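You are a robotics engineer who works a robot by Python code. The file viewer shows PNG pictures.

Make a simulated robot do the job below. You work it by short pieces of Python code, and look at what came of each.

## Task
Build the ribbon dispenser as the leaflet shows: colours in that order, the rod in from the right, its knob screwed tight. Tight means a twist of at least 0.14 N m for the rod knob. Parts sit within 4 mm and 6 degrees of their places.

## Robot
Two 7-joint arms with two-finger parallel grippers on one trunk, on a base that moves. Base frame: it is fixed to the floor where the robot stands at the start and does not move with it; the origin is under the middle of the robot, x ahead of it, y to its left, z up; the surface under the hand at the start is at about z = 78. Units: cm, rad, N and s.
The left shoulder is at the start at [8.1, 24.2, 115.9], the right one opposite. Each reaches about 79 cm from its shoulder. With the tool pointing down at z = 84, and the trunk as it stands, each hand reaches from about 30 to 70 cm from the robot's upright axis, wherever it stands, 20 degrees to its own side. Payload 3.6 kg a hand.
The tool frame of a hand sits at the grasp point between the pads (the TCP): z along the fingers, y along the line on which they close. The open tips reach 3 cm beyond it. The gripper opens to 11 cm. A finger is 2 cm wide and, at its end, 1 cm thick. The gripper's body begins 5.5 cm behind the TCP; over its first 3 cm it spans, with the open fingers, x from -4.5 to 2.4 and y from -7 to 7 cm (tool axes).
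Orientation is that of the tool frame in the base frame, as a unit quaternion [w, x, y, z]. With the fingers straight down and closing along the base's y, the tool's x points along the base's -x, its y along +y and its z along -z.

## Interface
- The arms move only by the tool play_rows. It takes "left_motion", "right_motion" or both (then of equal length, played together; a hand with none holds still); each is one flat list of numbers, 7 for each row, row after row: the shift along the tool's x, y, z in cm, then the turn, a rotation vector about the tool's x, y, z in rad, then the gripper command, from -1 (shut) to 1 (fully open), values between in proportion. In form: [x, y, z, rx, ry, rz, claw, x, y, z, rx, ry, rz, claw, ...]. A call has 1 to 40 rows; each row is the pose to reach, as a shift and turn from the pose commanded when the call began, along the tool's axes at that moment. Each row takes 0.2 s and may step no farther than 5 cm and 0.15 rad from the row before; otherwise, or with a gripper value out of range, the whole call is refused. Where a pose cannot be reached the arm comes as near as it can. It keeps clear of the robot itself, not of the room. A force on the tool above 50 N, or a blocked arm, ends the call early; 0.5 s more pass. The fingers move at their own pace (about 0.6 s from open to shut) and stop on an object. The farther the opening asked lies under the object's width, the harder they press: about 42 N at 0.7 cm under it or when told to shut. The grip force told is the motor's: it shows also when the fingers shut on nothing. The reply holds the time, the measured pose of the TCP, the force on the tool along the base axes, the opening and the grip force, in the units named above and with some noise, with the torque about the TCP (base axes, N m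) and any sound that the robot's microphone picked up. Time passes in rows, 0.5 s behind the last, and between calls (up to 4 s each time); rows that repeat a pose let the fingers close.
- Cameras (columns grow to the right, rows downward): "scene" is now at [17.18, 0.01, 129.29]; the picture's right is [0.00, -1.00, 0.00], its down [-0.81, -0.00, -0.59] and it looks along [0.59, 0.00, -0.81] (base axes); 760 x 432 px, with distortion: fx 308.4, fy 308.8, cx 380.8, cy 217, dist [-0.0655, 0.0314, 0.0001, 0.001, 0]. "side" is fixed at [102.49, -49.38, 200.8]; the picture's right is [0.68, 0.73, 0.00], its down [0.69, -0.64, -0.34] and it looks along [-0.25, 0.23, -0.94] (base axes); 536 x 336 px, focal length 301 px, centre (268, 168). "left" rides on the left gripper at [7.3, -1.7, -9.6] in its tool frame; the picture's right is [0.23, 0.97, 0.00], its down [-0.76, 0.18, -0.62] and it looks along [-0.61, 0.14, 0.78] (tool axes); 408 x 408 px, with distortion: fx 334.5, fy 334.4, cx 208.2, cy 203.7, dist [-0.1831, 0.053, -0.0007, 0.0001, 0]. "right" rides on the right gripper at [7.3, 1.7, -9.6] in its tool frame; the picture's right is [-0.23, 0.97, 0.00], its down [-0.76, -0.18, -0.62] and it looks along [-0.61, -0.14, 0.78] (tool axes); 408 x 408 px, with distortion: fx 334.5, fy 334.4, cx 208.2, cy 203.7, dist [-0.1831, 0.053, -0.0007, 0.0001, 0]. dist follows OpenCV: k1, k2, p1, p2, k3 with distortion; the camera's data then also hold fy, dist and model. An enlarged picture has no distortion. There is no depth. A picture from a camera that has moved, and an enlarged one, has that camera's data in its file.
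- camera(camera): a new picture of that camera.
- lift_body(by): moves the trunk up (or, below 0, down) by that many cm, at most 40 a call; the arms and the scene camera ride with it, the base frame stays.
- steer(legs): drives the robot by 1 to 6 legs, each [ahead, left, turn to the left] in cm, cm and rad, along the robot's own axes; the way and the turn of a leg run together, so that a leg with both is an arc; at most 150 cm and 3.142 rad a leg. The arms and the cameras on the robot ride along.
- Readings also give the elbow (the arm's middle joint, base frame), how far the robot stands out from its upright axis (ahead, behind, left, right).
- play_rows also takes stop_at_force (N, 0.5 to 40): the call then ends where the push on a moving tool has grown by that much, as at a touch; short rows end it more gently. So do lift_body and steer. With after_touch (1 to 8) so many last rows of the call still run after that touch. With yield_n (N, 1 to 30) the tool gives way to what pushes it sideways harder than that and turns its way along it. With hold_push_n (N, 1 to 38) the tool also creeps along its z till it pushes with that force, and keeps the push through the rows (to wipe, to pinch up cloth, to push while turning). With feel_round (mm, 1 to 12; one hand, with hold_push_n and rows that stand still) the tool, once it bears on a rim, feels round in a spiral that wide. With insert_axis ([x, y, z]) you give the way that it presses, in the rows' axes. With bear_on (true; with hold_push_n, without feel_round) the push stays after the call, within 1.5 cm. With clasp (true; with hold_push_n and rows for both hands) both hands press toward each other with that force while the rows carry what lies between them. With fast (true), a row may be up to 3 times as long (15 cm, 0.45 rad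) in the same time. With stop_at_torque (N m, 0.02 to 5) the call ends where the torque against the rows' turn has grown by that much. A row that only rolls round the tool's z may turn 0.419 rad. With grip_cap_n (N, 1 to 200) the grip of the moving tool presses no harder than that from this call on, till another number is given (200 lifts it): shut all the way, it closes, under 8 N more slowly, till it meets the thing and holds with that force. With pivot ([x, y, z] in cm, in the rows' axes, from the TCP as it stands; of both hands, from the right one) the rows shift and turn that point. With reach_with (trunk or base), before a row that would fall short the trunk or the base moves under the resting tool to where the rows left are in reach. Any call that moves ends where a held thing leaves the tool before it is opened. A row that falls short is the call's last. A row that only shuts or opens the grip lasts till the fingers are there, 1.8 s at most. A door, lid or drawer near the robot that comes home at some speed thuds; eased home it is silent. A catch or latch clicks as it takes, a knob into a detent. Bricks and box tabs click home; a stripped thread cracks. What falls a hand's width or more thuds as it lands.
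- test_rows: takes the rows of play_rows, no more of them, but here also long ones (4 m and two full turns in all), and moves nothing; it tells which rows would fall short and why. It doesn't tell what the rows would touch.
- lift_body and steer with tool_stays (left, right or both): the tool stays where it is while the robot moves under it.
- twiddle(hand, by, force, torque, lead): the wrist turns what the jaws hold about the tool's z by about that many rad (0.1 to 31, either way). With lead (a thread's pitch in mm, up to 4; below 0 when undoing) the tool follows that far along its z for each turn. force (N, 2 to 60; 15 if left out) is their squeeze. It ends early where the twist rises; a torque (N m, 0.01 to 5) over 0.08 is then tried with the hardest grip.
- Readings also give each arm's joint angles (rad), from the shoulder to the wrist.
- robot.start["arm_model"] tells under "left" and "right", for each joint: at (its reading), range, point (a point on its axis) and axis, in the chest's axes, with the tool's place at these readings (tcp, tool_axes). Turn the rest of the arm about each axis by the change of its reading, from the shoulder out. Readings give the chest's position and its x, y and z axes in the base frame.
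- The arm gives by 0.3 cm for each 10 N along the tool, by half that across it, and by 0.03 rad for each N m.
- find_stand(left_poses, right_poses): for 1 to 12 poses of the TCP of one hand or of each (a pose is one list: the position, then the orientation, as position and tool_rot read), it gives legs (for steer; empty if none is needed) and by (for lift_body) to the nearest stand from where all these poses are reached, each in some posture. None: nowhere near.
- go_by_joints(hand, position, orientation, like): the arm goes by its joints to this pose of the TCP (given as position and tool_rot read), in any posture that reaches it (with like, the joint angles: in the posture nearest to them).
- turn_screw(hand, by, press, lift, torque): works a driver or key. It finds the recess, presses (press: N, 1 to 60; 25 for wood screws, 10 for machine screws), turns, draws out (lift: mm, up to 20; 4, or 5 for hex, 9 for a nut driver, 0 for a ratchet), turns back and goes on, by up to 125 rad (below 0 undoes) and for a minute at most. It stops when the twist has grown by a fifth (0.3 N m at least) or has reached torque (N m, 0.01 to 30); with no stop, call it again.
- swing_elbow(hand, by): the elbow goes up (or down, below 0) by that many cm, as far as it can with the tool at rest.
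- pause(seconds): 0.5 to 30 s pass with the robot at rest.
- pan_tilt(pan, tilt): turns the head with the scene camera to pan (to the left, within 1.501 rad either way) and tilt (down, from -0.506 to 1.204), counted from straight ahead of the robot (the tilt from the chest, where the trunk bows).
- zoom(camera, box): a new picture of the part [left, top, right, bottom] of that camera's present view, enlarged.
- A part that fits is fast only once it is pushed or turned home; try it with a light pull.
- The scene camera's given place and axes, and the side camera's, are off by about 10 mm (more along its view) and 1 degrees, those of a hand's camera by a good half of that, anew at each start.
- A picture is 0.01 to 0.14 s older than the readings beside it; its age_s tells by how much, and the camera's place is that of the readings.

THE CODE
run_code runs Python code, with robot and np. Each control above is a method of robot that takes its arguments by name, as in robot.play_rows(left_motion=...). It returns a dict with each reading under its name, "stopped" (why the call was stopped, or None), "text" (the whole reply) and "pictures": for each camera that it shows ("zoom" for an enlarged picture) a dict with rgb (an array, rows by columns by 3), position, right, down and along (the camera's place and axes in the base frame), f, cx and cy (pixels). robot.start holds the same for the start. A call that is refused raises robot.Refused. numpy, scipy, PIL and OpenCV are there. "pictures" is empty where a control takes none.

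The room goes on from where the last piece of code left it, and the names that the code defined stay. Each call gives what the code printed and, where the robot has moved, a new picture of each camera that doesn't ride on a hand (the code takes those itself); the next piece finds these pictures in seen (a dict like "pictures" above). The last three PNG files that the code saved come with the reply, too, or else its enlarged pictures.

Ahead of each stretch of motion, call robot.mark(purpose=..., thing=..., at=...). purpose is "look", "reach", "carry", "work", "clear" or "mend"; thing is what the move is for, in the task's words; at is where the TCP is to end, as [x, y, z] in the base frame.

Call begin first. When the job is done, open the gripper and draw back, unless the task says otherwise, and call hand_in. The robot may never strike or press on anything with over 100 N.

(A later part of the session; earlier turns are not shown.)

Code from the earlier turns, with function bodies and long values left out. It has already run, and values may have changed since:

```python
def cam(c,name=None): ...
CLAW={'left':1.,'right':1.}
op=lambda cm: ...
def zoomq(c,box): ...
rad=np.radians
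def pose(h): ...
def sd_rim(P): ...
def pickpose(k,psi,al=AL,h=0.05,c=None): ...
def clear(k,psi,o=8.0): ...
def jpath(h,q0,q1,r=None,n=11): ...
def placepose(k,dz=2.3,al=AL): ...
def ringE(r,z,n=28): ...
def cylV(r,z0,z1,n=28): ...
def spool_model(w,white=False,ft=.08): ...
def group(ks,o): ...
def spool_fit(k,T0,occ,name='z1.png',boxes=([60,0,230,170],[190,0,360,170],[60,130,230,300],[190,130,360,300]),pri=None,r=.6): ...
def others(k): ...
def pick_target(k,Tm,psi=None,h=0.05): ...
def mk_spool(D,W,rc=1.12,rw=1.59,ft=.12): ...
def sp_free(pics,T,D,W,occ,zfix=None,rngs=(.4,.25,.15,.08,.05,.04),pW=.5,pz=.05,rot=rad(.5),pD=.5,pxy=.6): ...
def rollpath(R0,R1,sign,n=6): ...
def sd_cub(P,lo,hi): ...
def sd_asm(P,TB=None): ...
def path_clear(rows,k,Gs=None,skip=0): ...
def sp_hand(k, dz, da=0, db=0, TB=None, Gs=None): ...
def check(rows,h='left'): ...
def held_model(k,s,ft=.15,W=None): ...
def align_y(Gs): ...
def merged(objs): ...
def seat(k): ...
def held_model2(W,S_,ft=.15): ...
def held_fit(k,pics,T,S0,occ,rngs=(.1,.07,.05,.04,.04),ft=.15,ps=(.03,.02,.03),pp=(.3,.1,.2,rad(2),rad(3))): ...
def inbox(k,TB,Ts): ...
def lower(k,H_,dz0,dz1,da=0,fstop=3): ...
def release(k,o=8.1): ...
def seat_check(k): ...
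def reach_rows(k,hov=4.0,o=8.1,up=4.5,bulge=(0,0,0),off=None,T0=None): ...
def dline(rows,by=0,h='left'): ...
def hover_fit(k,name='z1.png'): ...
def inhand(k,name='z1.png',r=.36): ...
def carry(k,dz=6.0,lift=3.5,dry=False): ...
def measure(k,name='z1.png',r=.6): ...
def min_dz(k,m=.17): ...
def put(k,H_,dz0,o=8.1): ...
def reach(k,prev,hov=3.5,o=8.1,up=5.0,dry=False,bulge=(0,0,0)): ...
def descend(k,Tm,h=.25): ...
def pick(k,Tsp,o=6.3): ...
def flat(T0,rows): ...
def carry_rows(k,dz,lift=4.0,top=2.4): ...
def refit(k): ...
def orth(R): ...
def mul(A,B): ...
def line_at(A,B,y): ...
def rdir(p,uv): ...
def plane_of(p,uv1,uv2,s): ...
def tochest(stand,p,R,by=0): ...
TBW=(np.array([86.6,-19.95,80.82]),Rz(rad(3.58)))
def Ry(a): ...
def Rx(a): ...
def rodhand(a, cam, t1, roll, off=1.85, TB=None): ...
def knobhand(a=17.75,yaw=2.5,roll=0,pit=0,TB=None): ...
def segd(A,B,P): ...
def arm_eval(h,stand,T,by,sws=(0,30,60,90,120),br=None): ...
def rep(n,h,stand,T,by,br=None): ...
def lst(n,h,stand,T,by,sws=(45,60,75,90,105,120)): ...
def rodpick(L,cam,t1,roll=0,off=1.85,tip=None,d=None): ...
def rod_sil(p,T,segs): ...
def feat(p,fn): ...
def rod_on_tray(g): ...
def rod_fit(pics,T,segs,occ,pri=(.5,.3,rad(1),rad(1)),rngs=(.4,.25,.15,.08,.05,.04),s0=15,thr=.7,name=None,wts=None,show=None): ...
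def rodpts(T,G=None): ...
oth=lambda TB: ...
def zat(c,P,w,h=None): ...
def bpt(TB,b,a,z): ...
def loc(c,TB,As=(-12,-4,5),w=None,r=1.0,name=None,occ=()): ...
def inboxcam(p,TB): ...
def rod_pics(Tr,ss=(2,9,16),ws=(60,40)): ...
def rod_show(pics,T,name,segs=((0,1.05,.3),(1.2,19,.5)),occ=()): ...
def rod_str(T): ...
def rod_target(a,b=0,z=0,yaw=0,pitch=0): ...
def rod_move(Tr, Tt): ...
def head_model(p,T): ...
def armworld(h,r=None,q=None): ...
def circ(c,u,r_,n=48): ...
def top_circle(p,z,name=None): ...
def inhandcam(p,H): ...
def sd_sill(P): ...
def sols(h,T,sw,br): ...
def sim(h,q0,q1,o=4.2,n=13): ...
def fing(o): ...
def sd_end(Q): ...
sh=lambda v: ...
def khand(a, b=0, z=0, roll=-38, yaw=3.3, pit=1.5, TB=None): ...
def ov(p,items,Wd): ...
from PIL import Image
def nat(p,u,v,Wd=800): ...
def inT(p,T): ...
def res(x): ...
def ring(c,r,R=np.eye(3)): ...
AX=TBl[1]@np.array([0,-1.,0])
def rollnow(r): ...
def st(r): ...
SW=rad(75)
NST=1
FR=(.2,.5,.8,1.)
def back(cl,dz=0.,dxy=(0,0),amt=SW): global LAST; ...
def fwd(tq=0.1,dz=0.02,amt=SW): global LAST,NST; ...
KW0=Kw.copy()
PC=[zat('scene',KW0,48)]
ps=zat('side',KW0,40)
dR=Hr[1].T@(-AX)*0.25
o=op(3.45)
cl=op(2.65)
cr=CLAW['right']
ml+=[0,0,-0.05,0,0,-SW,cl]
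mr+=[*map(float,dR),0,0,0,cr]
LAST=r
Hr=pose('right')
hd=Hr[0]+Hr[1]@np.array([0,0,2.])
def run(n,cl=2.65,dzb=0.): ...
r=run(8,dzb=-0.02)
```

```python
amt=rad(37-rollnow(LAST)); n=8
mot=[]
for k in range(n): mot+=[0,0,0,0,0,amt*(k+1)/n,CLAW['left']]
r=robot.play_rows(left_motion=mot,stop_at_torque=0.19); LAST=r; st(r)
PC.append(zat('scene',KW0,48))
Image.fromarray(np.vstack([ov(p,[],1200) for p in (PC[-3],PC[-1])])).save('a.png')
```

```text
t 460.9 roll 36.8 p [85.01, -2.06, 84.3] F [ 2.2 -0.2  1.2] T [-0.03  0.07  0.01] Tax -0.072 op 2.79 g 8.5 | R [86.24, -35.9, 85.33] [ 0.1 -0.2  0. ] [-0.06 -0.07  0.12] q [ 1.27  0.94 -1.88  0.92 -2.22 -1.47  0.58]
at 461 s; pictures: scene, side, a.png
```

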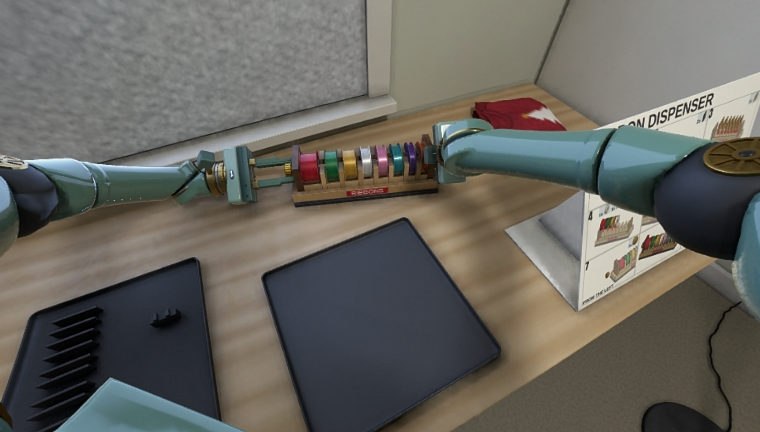

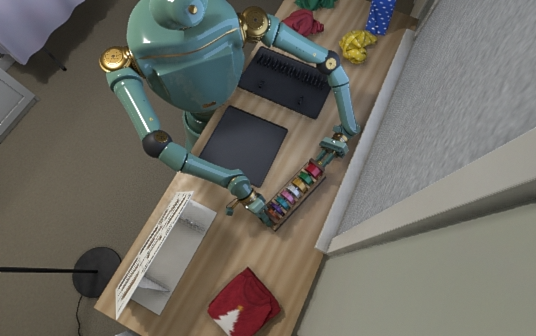

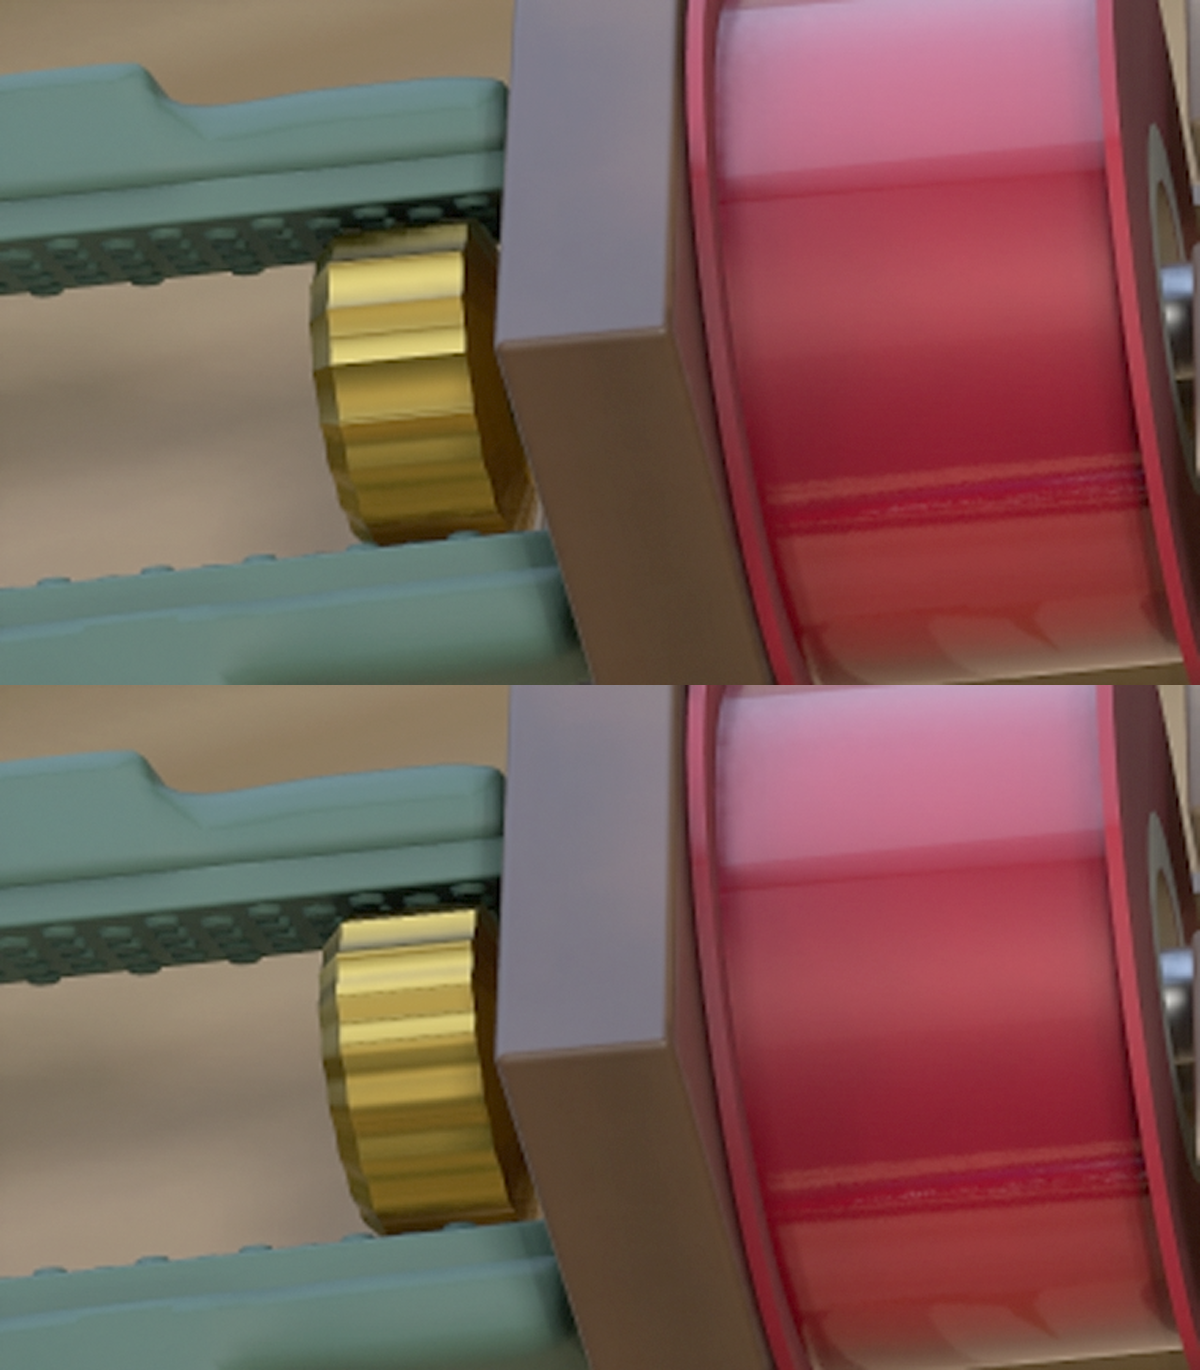

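```python
Hl=pose('left'); Hr=pose('right')
hd=Hr[0]+Hr[1]@np.array([0,0,2.])
PR=[zat('right',hd,200)]; PL=[zat('left',Hl[0]+Hl[1]@np.array([0,0,2.3]),110)]
Image.fromarray(np.hstack([ov(PR[-1],[],800),ov(PL[-1],[],800)])).save('c.png')
pl=cam('left'); Image.fromarray(ov(pl,[],1000)).save('b.png')
Image.fromarray(ov(zat('scene',bpt(TBW,0,2,2),170),[],1600)).save('a.png')
```

```text
at 461 s; pictures: c.png, b.png, a.png
```

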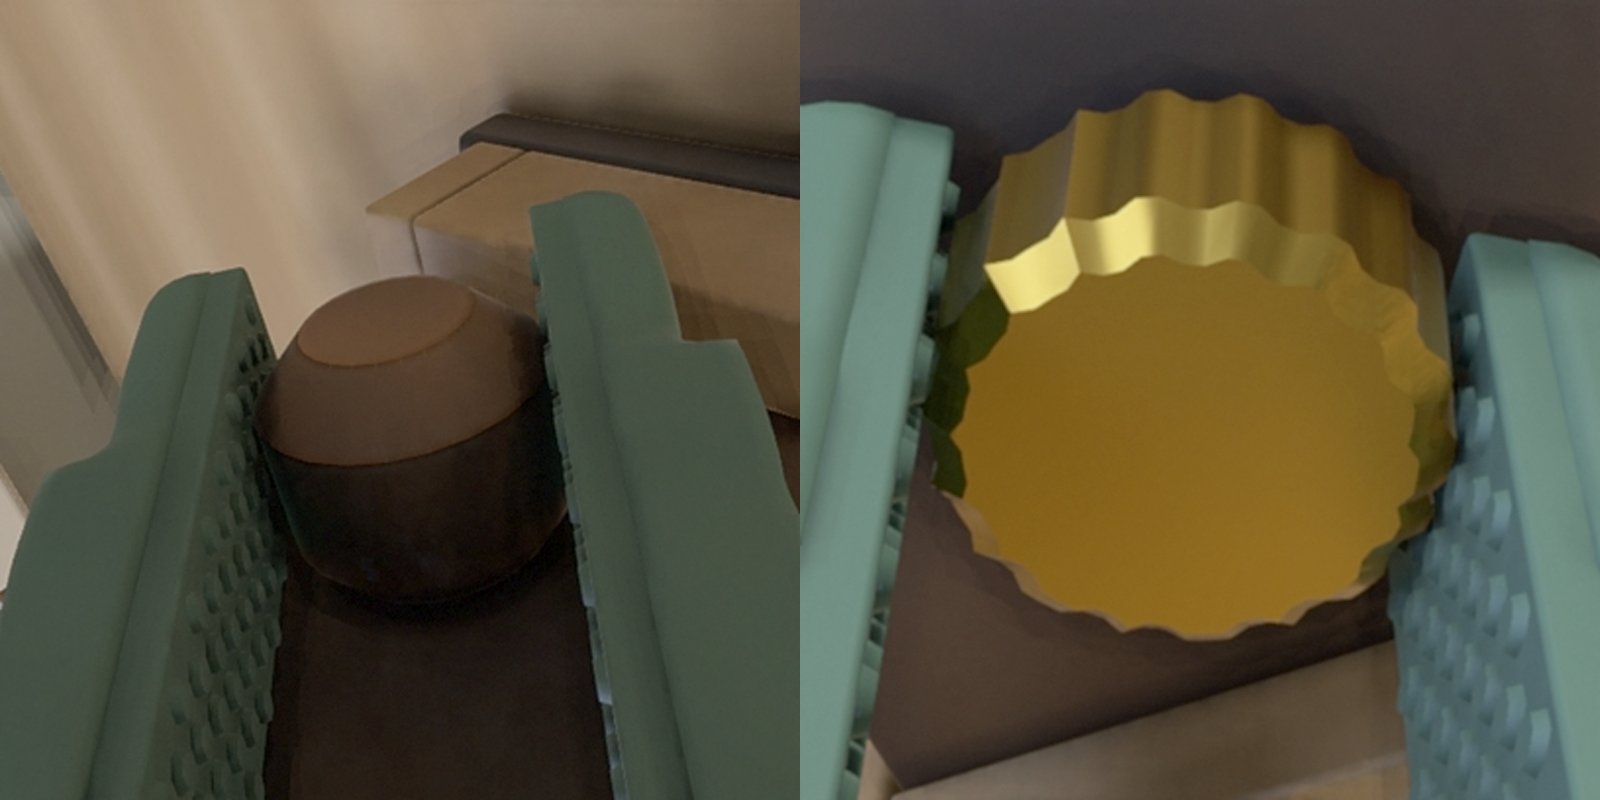

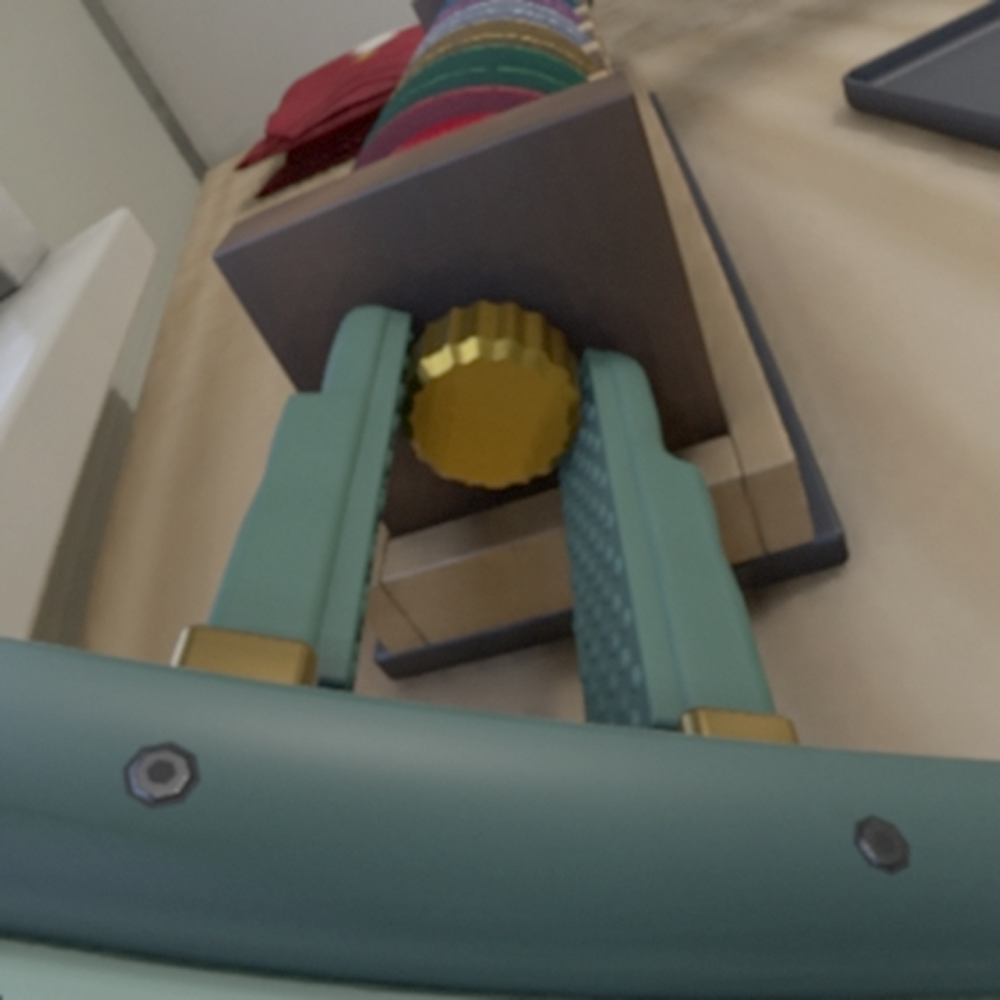

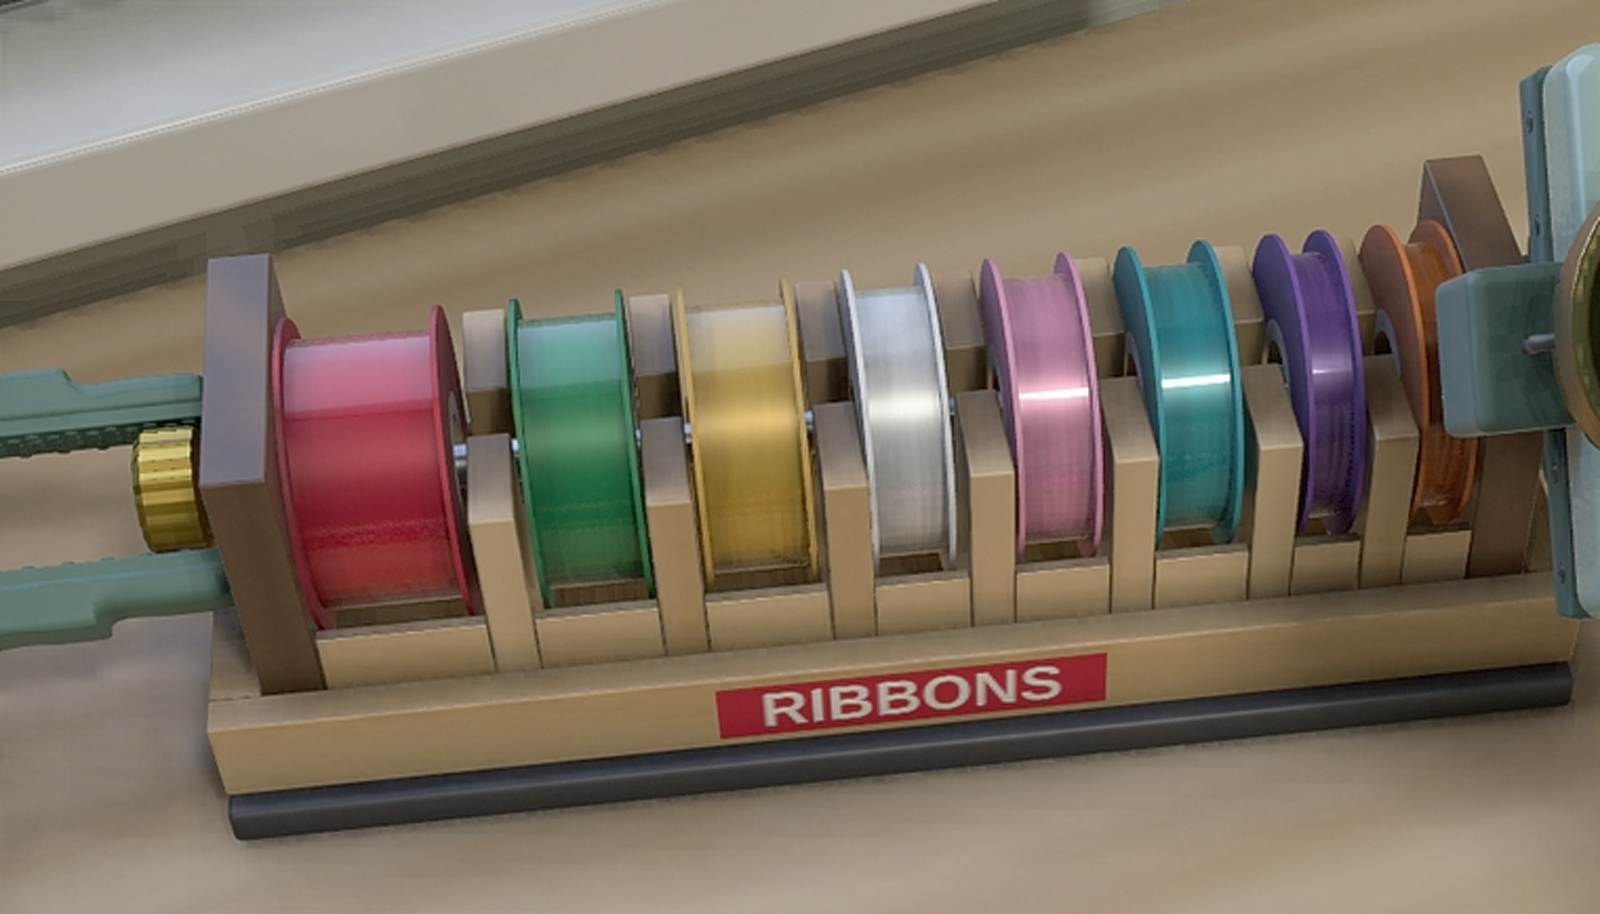

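```python
d=Hl[1].T@np.array([0.08,0,0.]); 
r=back(op(2.52),dxy=(float(d[0]),float(d[1]))); st(r)
def kz():
    H=pose('left'); p0=cam('left'); return zoomq('left',[150,112,254,216])
A=kz()
def slow(tq,amt=None,step=0.2):
    global LAST,NST
    amt=amt or rad(37-rollnow(LAST)); n=int(np.ceil(amt/step)); mot=[]
    for k in range(n): mot+=[0,0,0.015*(k+1)/n,0,0,amt*(k+1)/n,CLAW['left']]
    r=robot.play_rows(left_motion=mot,stop_at_torque=tq); LAST=r; NST+=1; return r
r=slow(0.2); st(r)
B=kz()
Image.fromarray(np.hstack([ov(A,[],800),ov(B,[],800)])).save('c.png')
PC.append(zat('scene',KW0,48))
Image.fromarray(np.vstack([ov(p,[],1200) for p in PC[-2:]])).save('a.png')
```

```text
t 463.0 roll -37.8 p [85.07, -2.2, 84.22] F [-0.5 -0.2  0. ] T [ 0.    0.   -0.03] Tax 0.000 op 2.78 g 13.1 | R [86.24, -35.91, 85.31] [ 1.  -0.3 -0.4] [-0.08  0.   -0.06] q [ 1.33  0.92 -2.01  0.93 -2.13 -1.48  1.85] 
t 465.5 roll 36.6 p [85.06, -2.0, 84.16] F [3.  0.9 0.8] T [ 0.    0.1  -0.03] Tax -0.100 op 2.78 g 14.2 | R [86.22, -35.82, 85.41] [ 0.7 -0.3 -0.1] [-0.03 -0.14  0.09] q [ 1.28  0.93 -1.9   0.92 -2.21 -1.46  0.57]
at 466 s; pictures: scene, side, c.png, a.png
```

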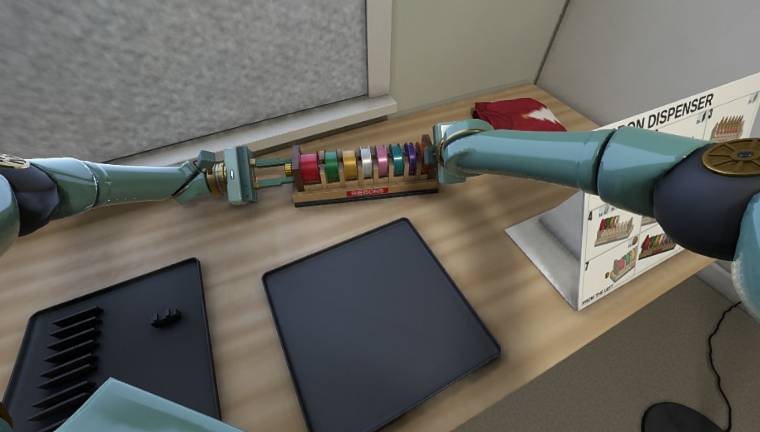

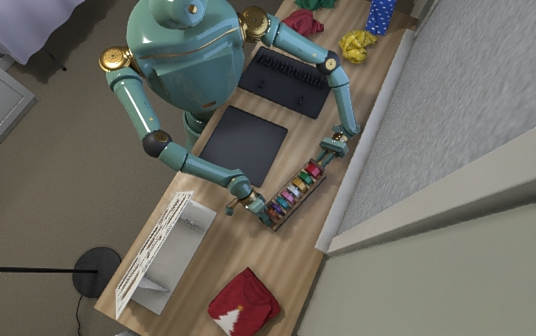

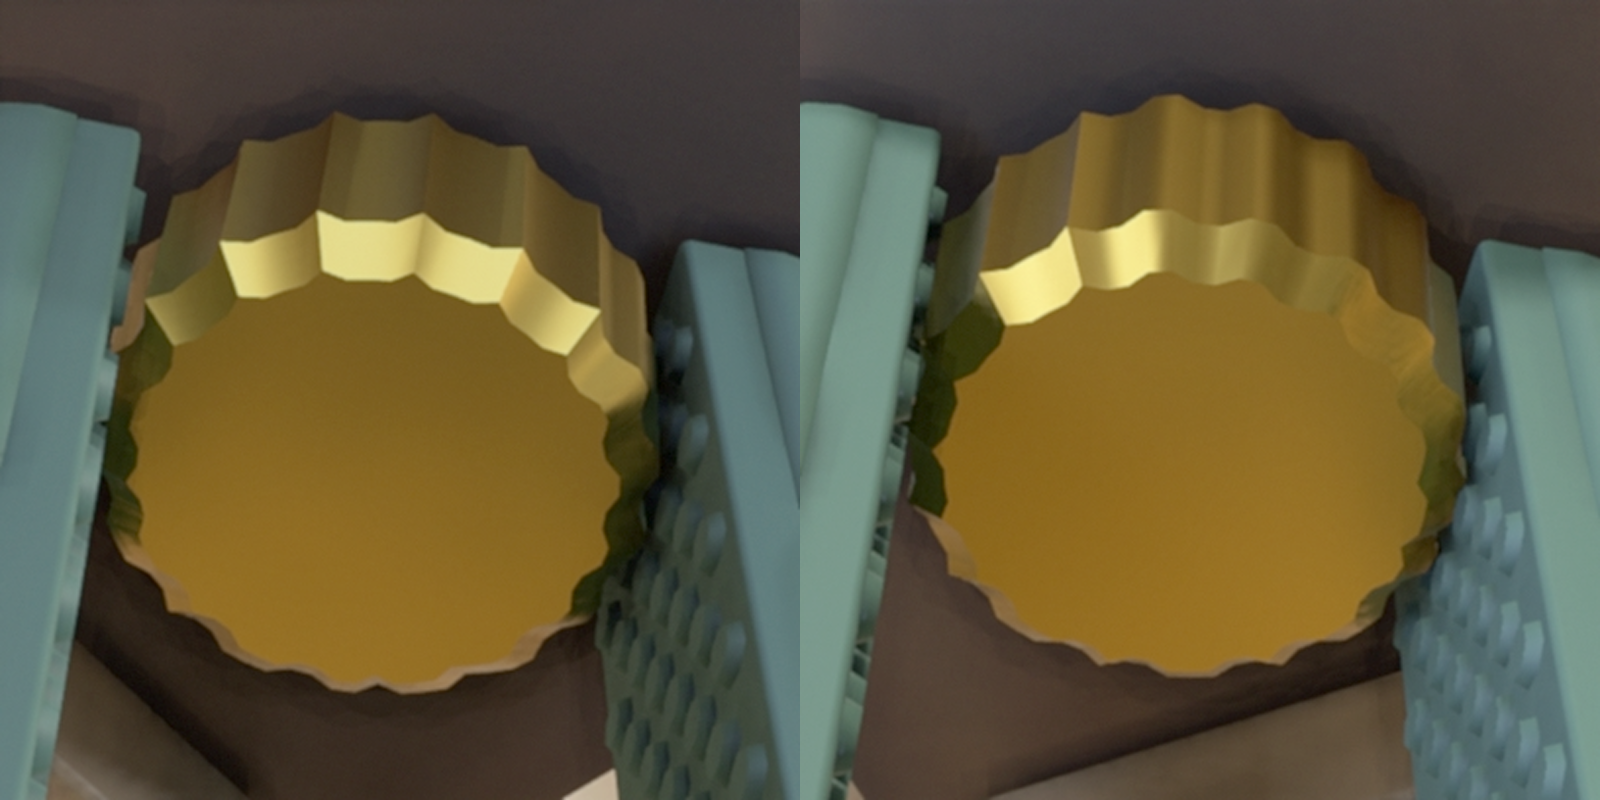

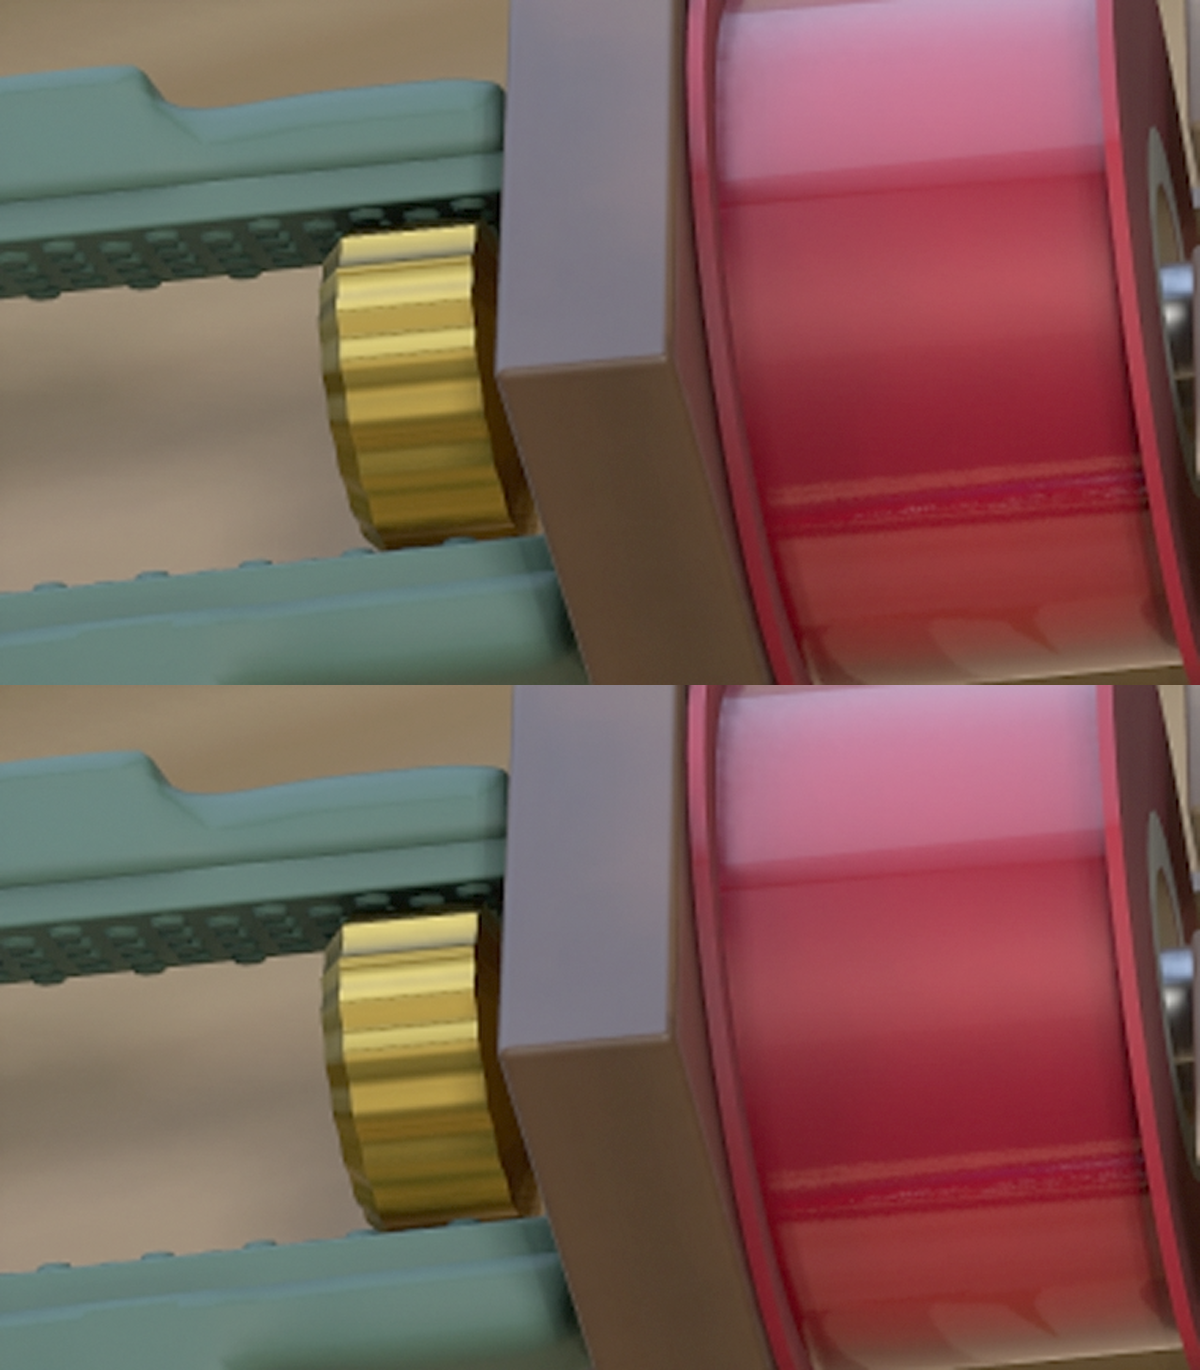

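```python
o=op(3.45); cl=op(2.0); cr0=CLAW['right']; cr=op(1.7)
ml=[0,0,0,0,0,0,o]; mr=[0,0,0,0,0,0,cr0]
for f in FR: ml+=[0,0,0,0,0,-rad(74)*f,o]; mr+=[0,0,0,0,0,0,cr]
ml+=[0,0,0,0,0,-rad(74),cl]; mr+=[0,0,0,0,0,0,cr]
r=robot.play_rows(left_motion=ml,right_motion=mr); LAST=r; CLAW['left']=cl; CLAW['right']=cr; st(r); print(r['right_opening'],r['right_gripper_force'])
A=kz(); T0ax=np.array(r['left_torque'])@AX
r=slow(0.22,step=0.05); st(r); print(r['text'])
B=kz()
Image.fromarray(np.hstack([ov(A,[],800),ov(B,[],800)])).save('c.png')
PC.append(zat('scene',KW0,48))
Image.fromarray(np.vstack([ov(p,[],1200) for p in PC[-2:]])).save('a.png')
PR.append(zat('right',hd,200)); Image.fromarray(np.hstack([ov(p,[],800) for p in PR[-2:]])).save('b.png')
```

```text
t 468.0 roll -37.0 p [85.06, -1.95, 84.15] F [ 0.4  0.8 -0.2] T [-0.07  0.07 -0.1 ] Tax -0.074 op 2.72 g 41.8 | R [86.18, -35.82, 85.42] [ 0.1 -0.5 -0.2] [-0.02 -0.09  0.03] q [ 1.32  0.91 -2.01  0.9  -2.11 -1.51  1.85] 
2.62 41.4
t 470.9 roll -21.3 p [85.04, -2.02, 84.25] F [0.1 0.5 0.7] T [ 0.01 -0.19 -0.17] Tax 0.190 op 2.72 g 41.5 | R [86.19, -35.83, 85.41] [1.2 0.  0.2] [ 0.04  0.14 -0.04] q [ 1.31  0.92 -1.98  0.9  -2.14 -1.52  1.59] stopped in row 7 (left hand): the torque grew by the amount asked; the commanded pose is now the measured one
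time_s: 470.9
left_position: [85.04, -2.02, 84.25]
left_tool_rot: [0.556, 0.611, -0.374, 0.422]
left_ft_force: [0.1, 0.5, 0.7]
left_torque: [0.01, -0.19, -0.17]
left_opening: 2.72
left_gripper_force: 41.5
left_joint angles: [1.309, 0.915, -1.979, 0.897, -2.143, -1.515, 1.587]
left_elbow: [61.77, 20.44, 104.36]
right_position: [86.19, -35.83, 85.41]
right_tool_rot: [-0.276, 0.66, -0.633, 0.295]
right_ft_force: [1.2, 0.0, 0.2]
right_torque: [0.04, 0.14, -0.04]
right_opening: 2.62
right_gripper_force: 41.2
right_joint angles: [1.698, -0.037, -2.133, 0.962, 1.096, -0.625, -0.188]
right_elbow: [49.03, -47.36, 111.1]
left joints allow a turn about the tool's z of: [4.712, -1.396]
trunk travel left (down, up): [-26.0, 50.3]
robot x, y, heading: [19.07, -14.19, -0.364]
stands out: [74.2, 30.6, 57.8, 30.4]
chest position: [25.69, -16.43, 114.59]
chest axes: [[0.9171, -0.3523, -0.1867], [0.3585, 0.9335, -0.0003], [0.1744, -0.0666, 0.9824]]
head pan, tilt: [0.3, 0.881]
stopped in row 7 (left hand): the torque grew by the amount asked; the commanded pose is now the measured one
at 471 s; pictures: scene, side, c.png, a.png, b.png
```

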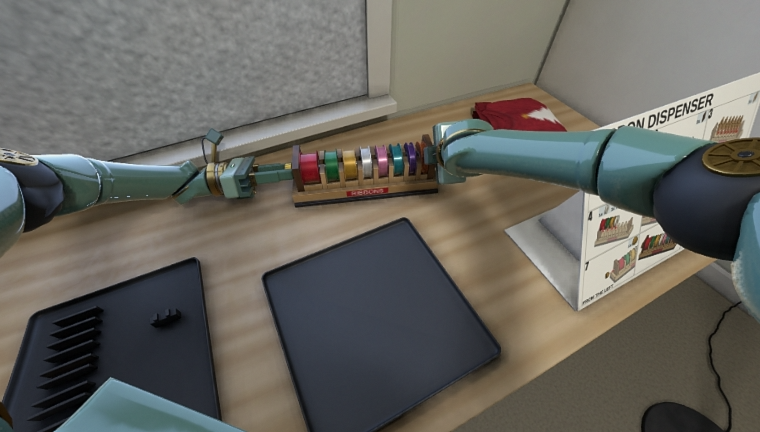

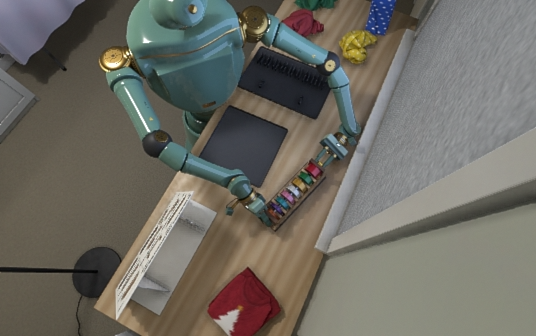

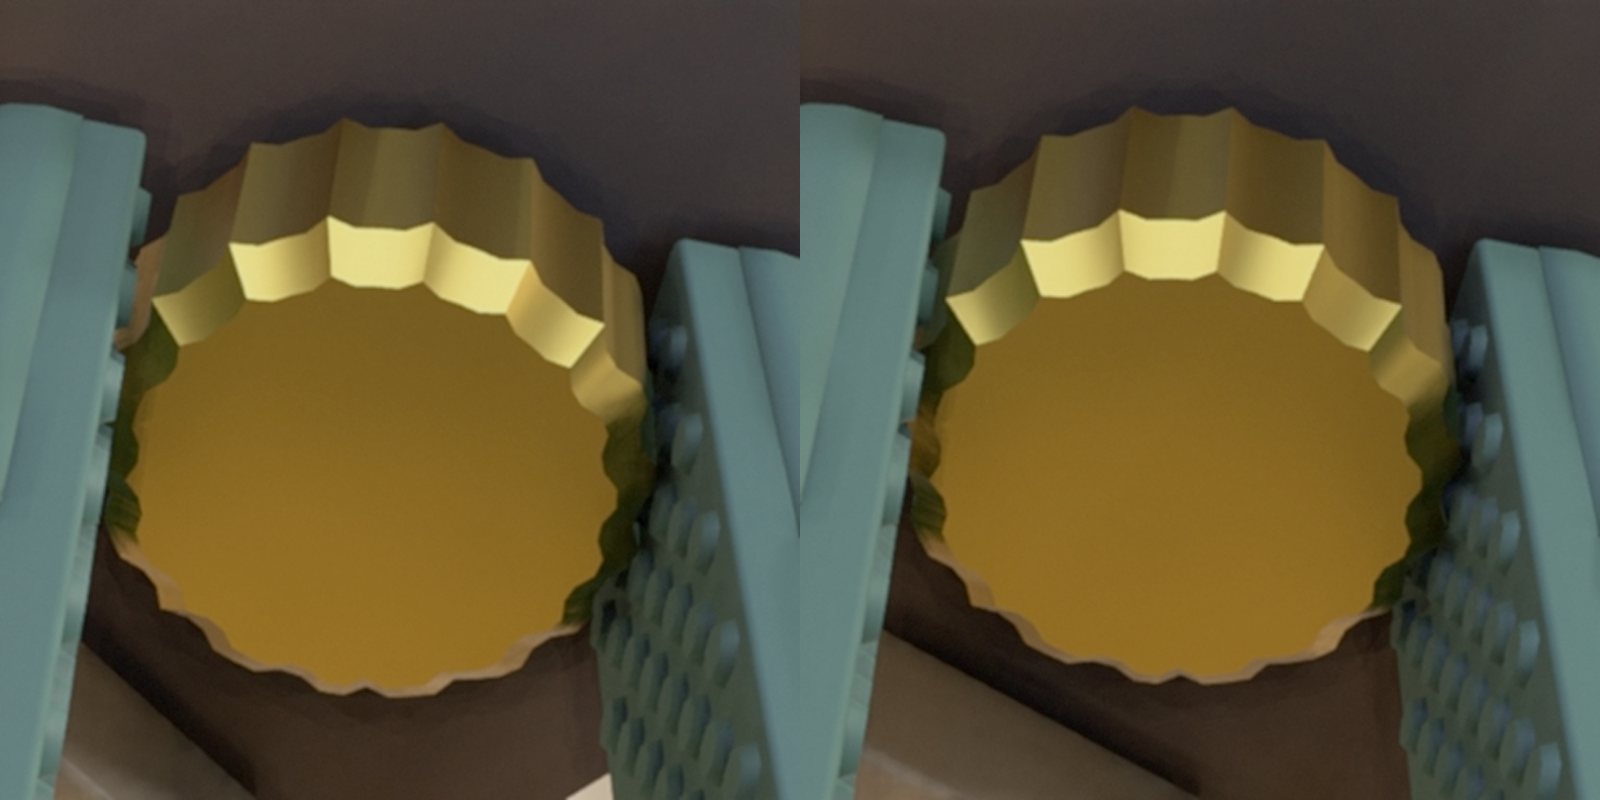

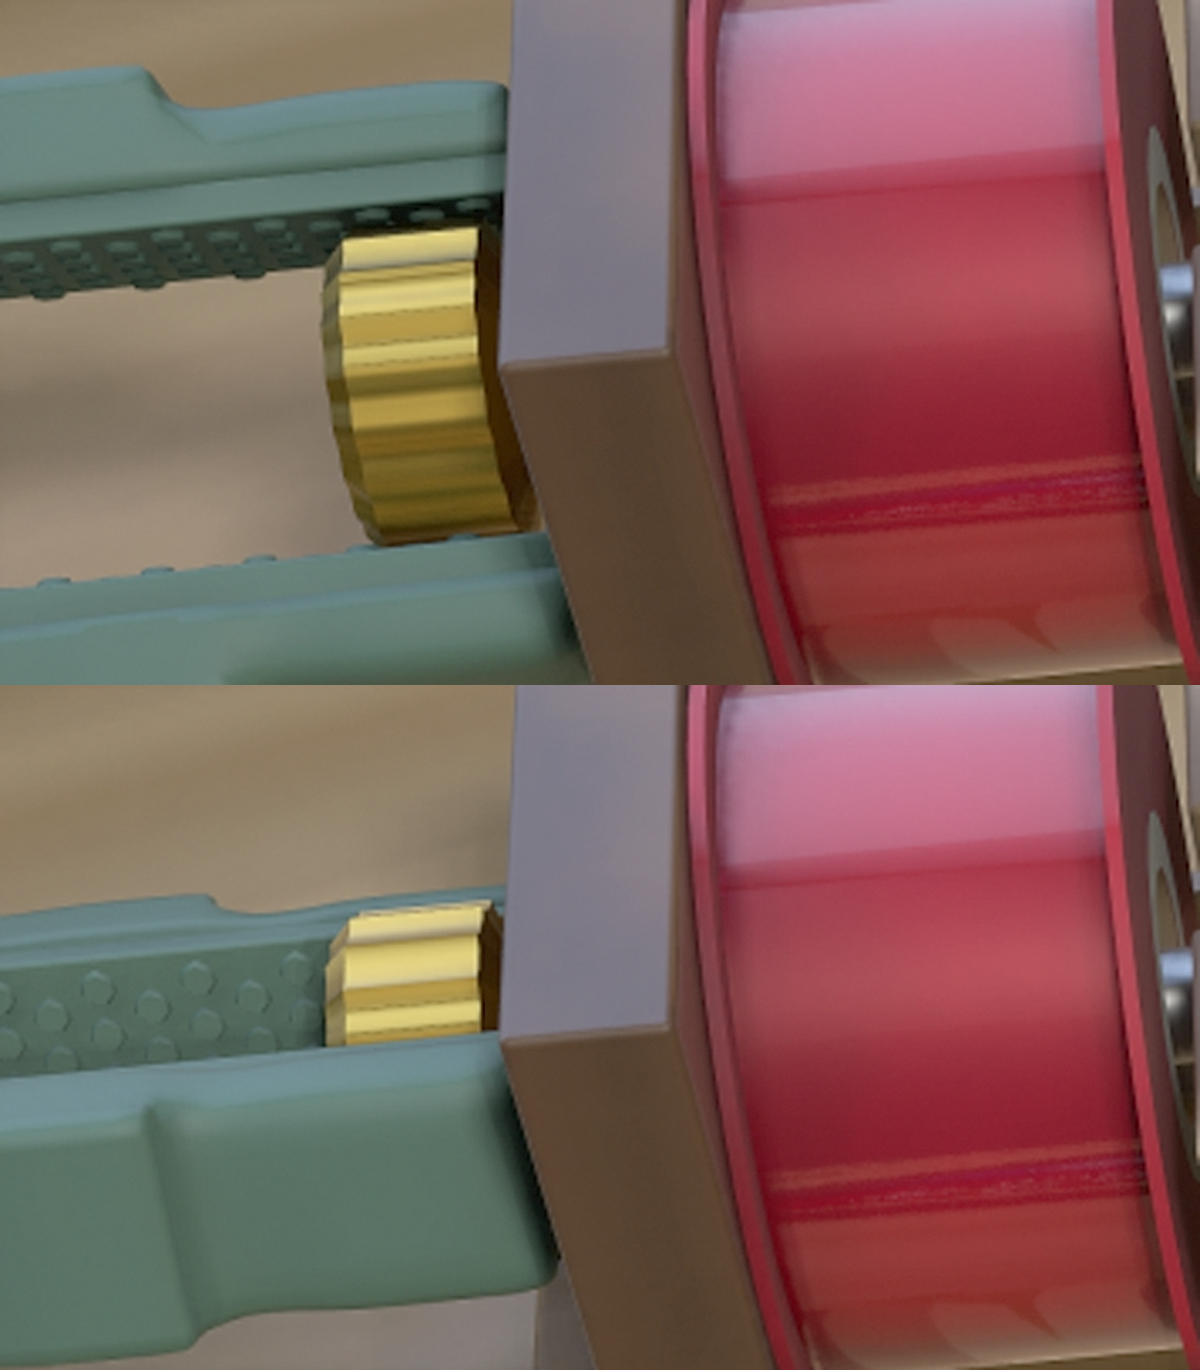

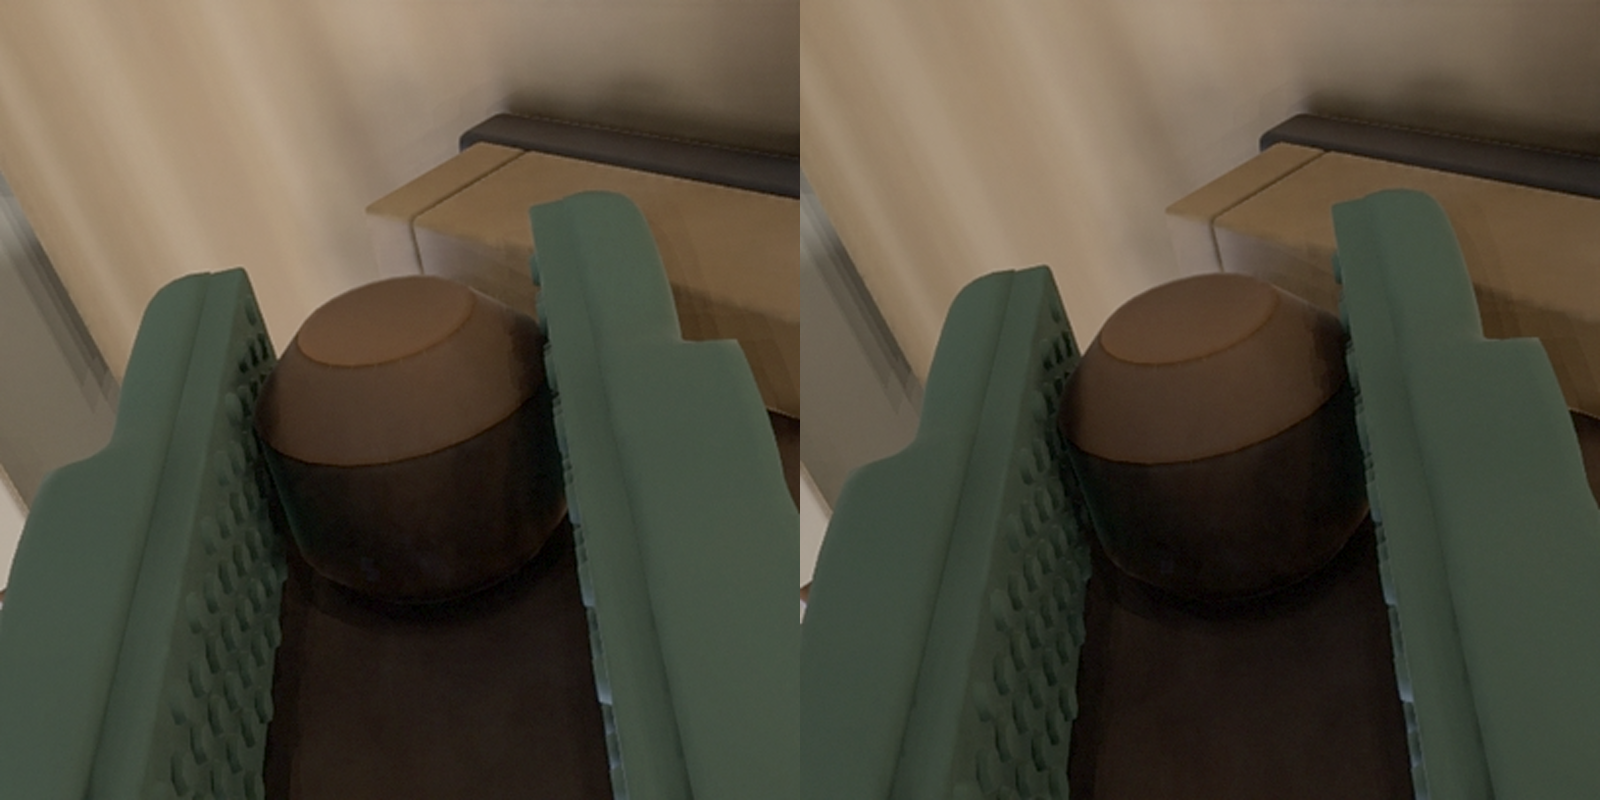

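```python
c=CLAW['left']
def nudge(a):
    global LAST
    r=robot.play_rows(left_motion=[0,0,0,0,0,a/2,c]+[0,0,0,0,0,a,c]*4); LAST=r; st(r); return r
r=nudge(0.06)
B2=kz(); Image.fromarray(np.hstack([ov(B,[],800),ov(B2,[],800)])).save('c.png')
```

```text
t 472.0 roll -19.1 p [85.07, -2.03, 84.3] F [ 0.   0.8 -0.1] T [-0.13  0.33 -0.16] Tax -0.337 op 2.72 g 41.6 | R [86.26, -35.84, 85.42] [-0.3  0.   0.5] [ 0.06 -0.35  0.03] q [ 1.3   0.91 -1.97  0.89 -2.14 -1.52  1.55]
at 472 s; pictures: scene, side, c.png
```

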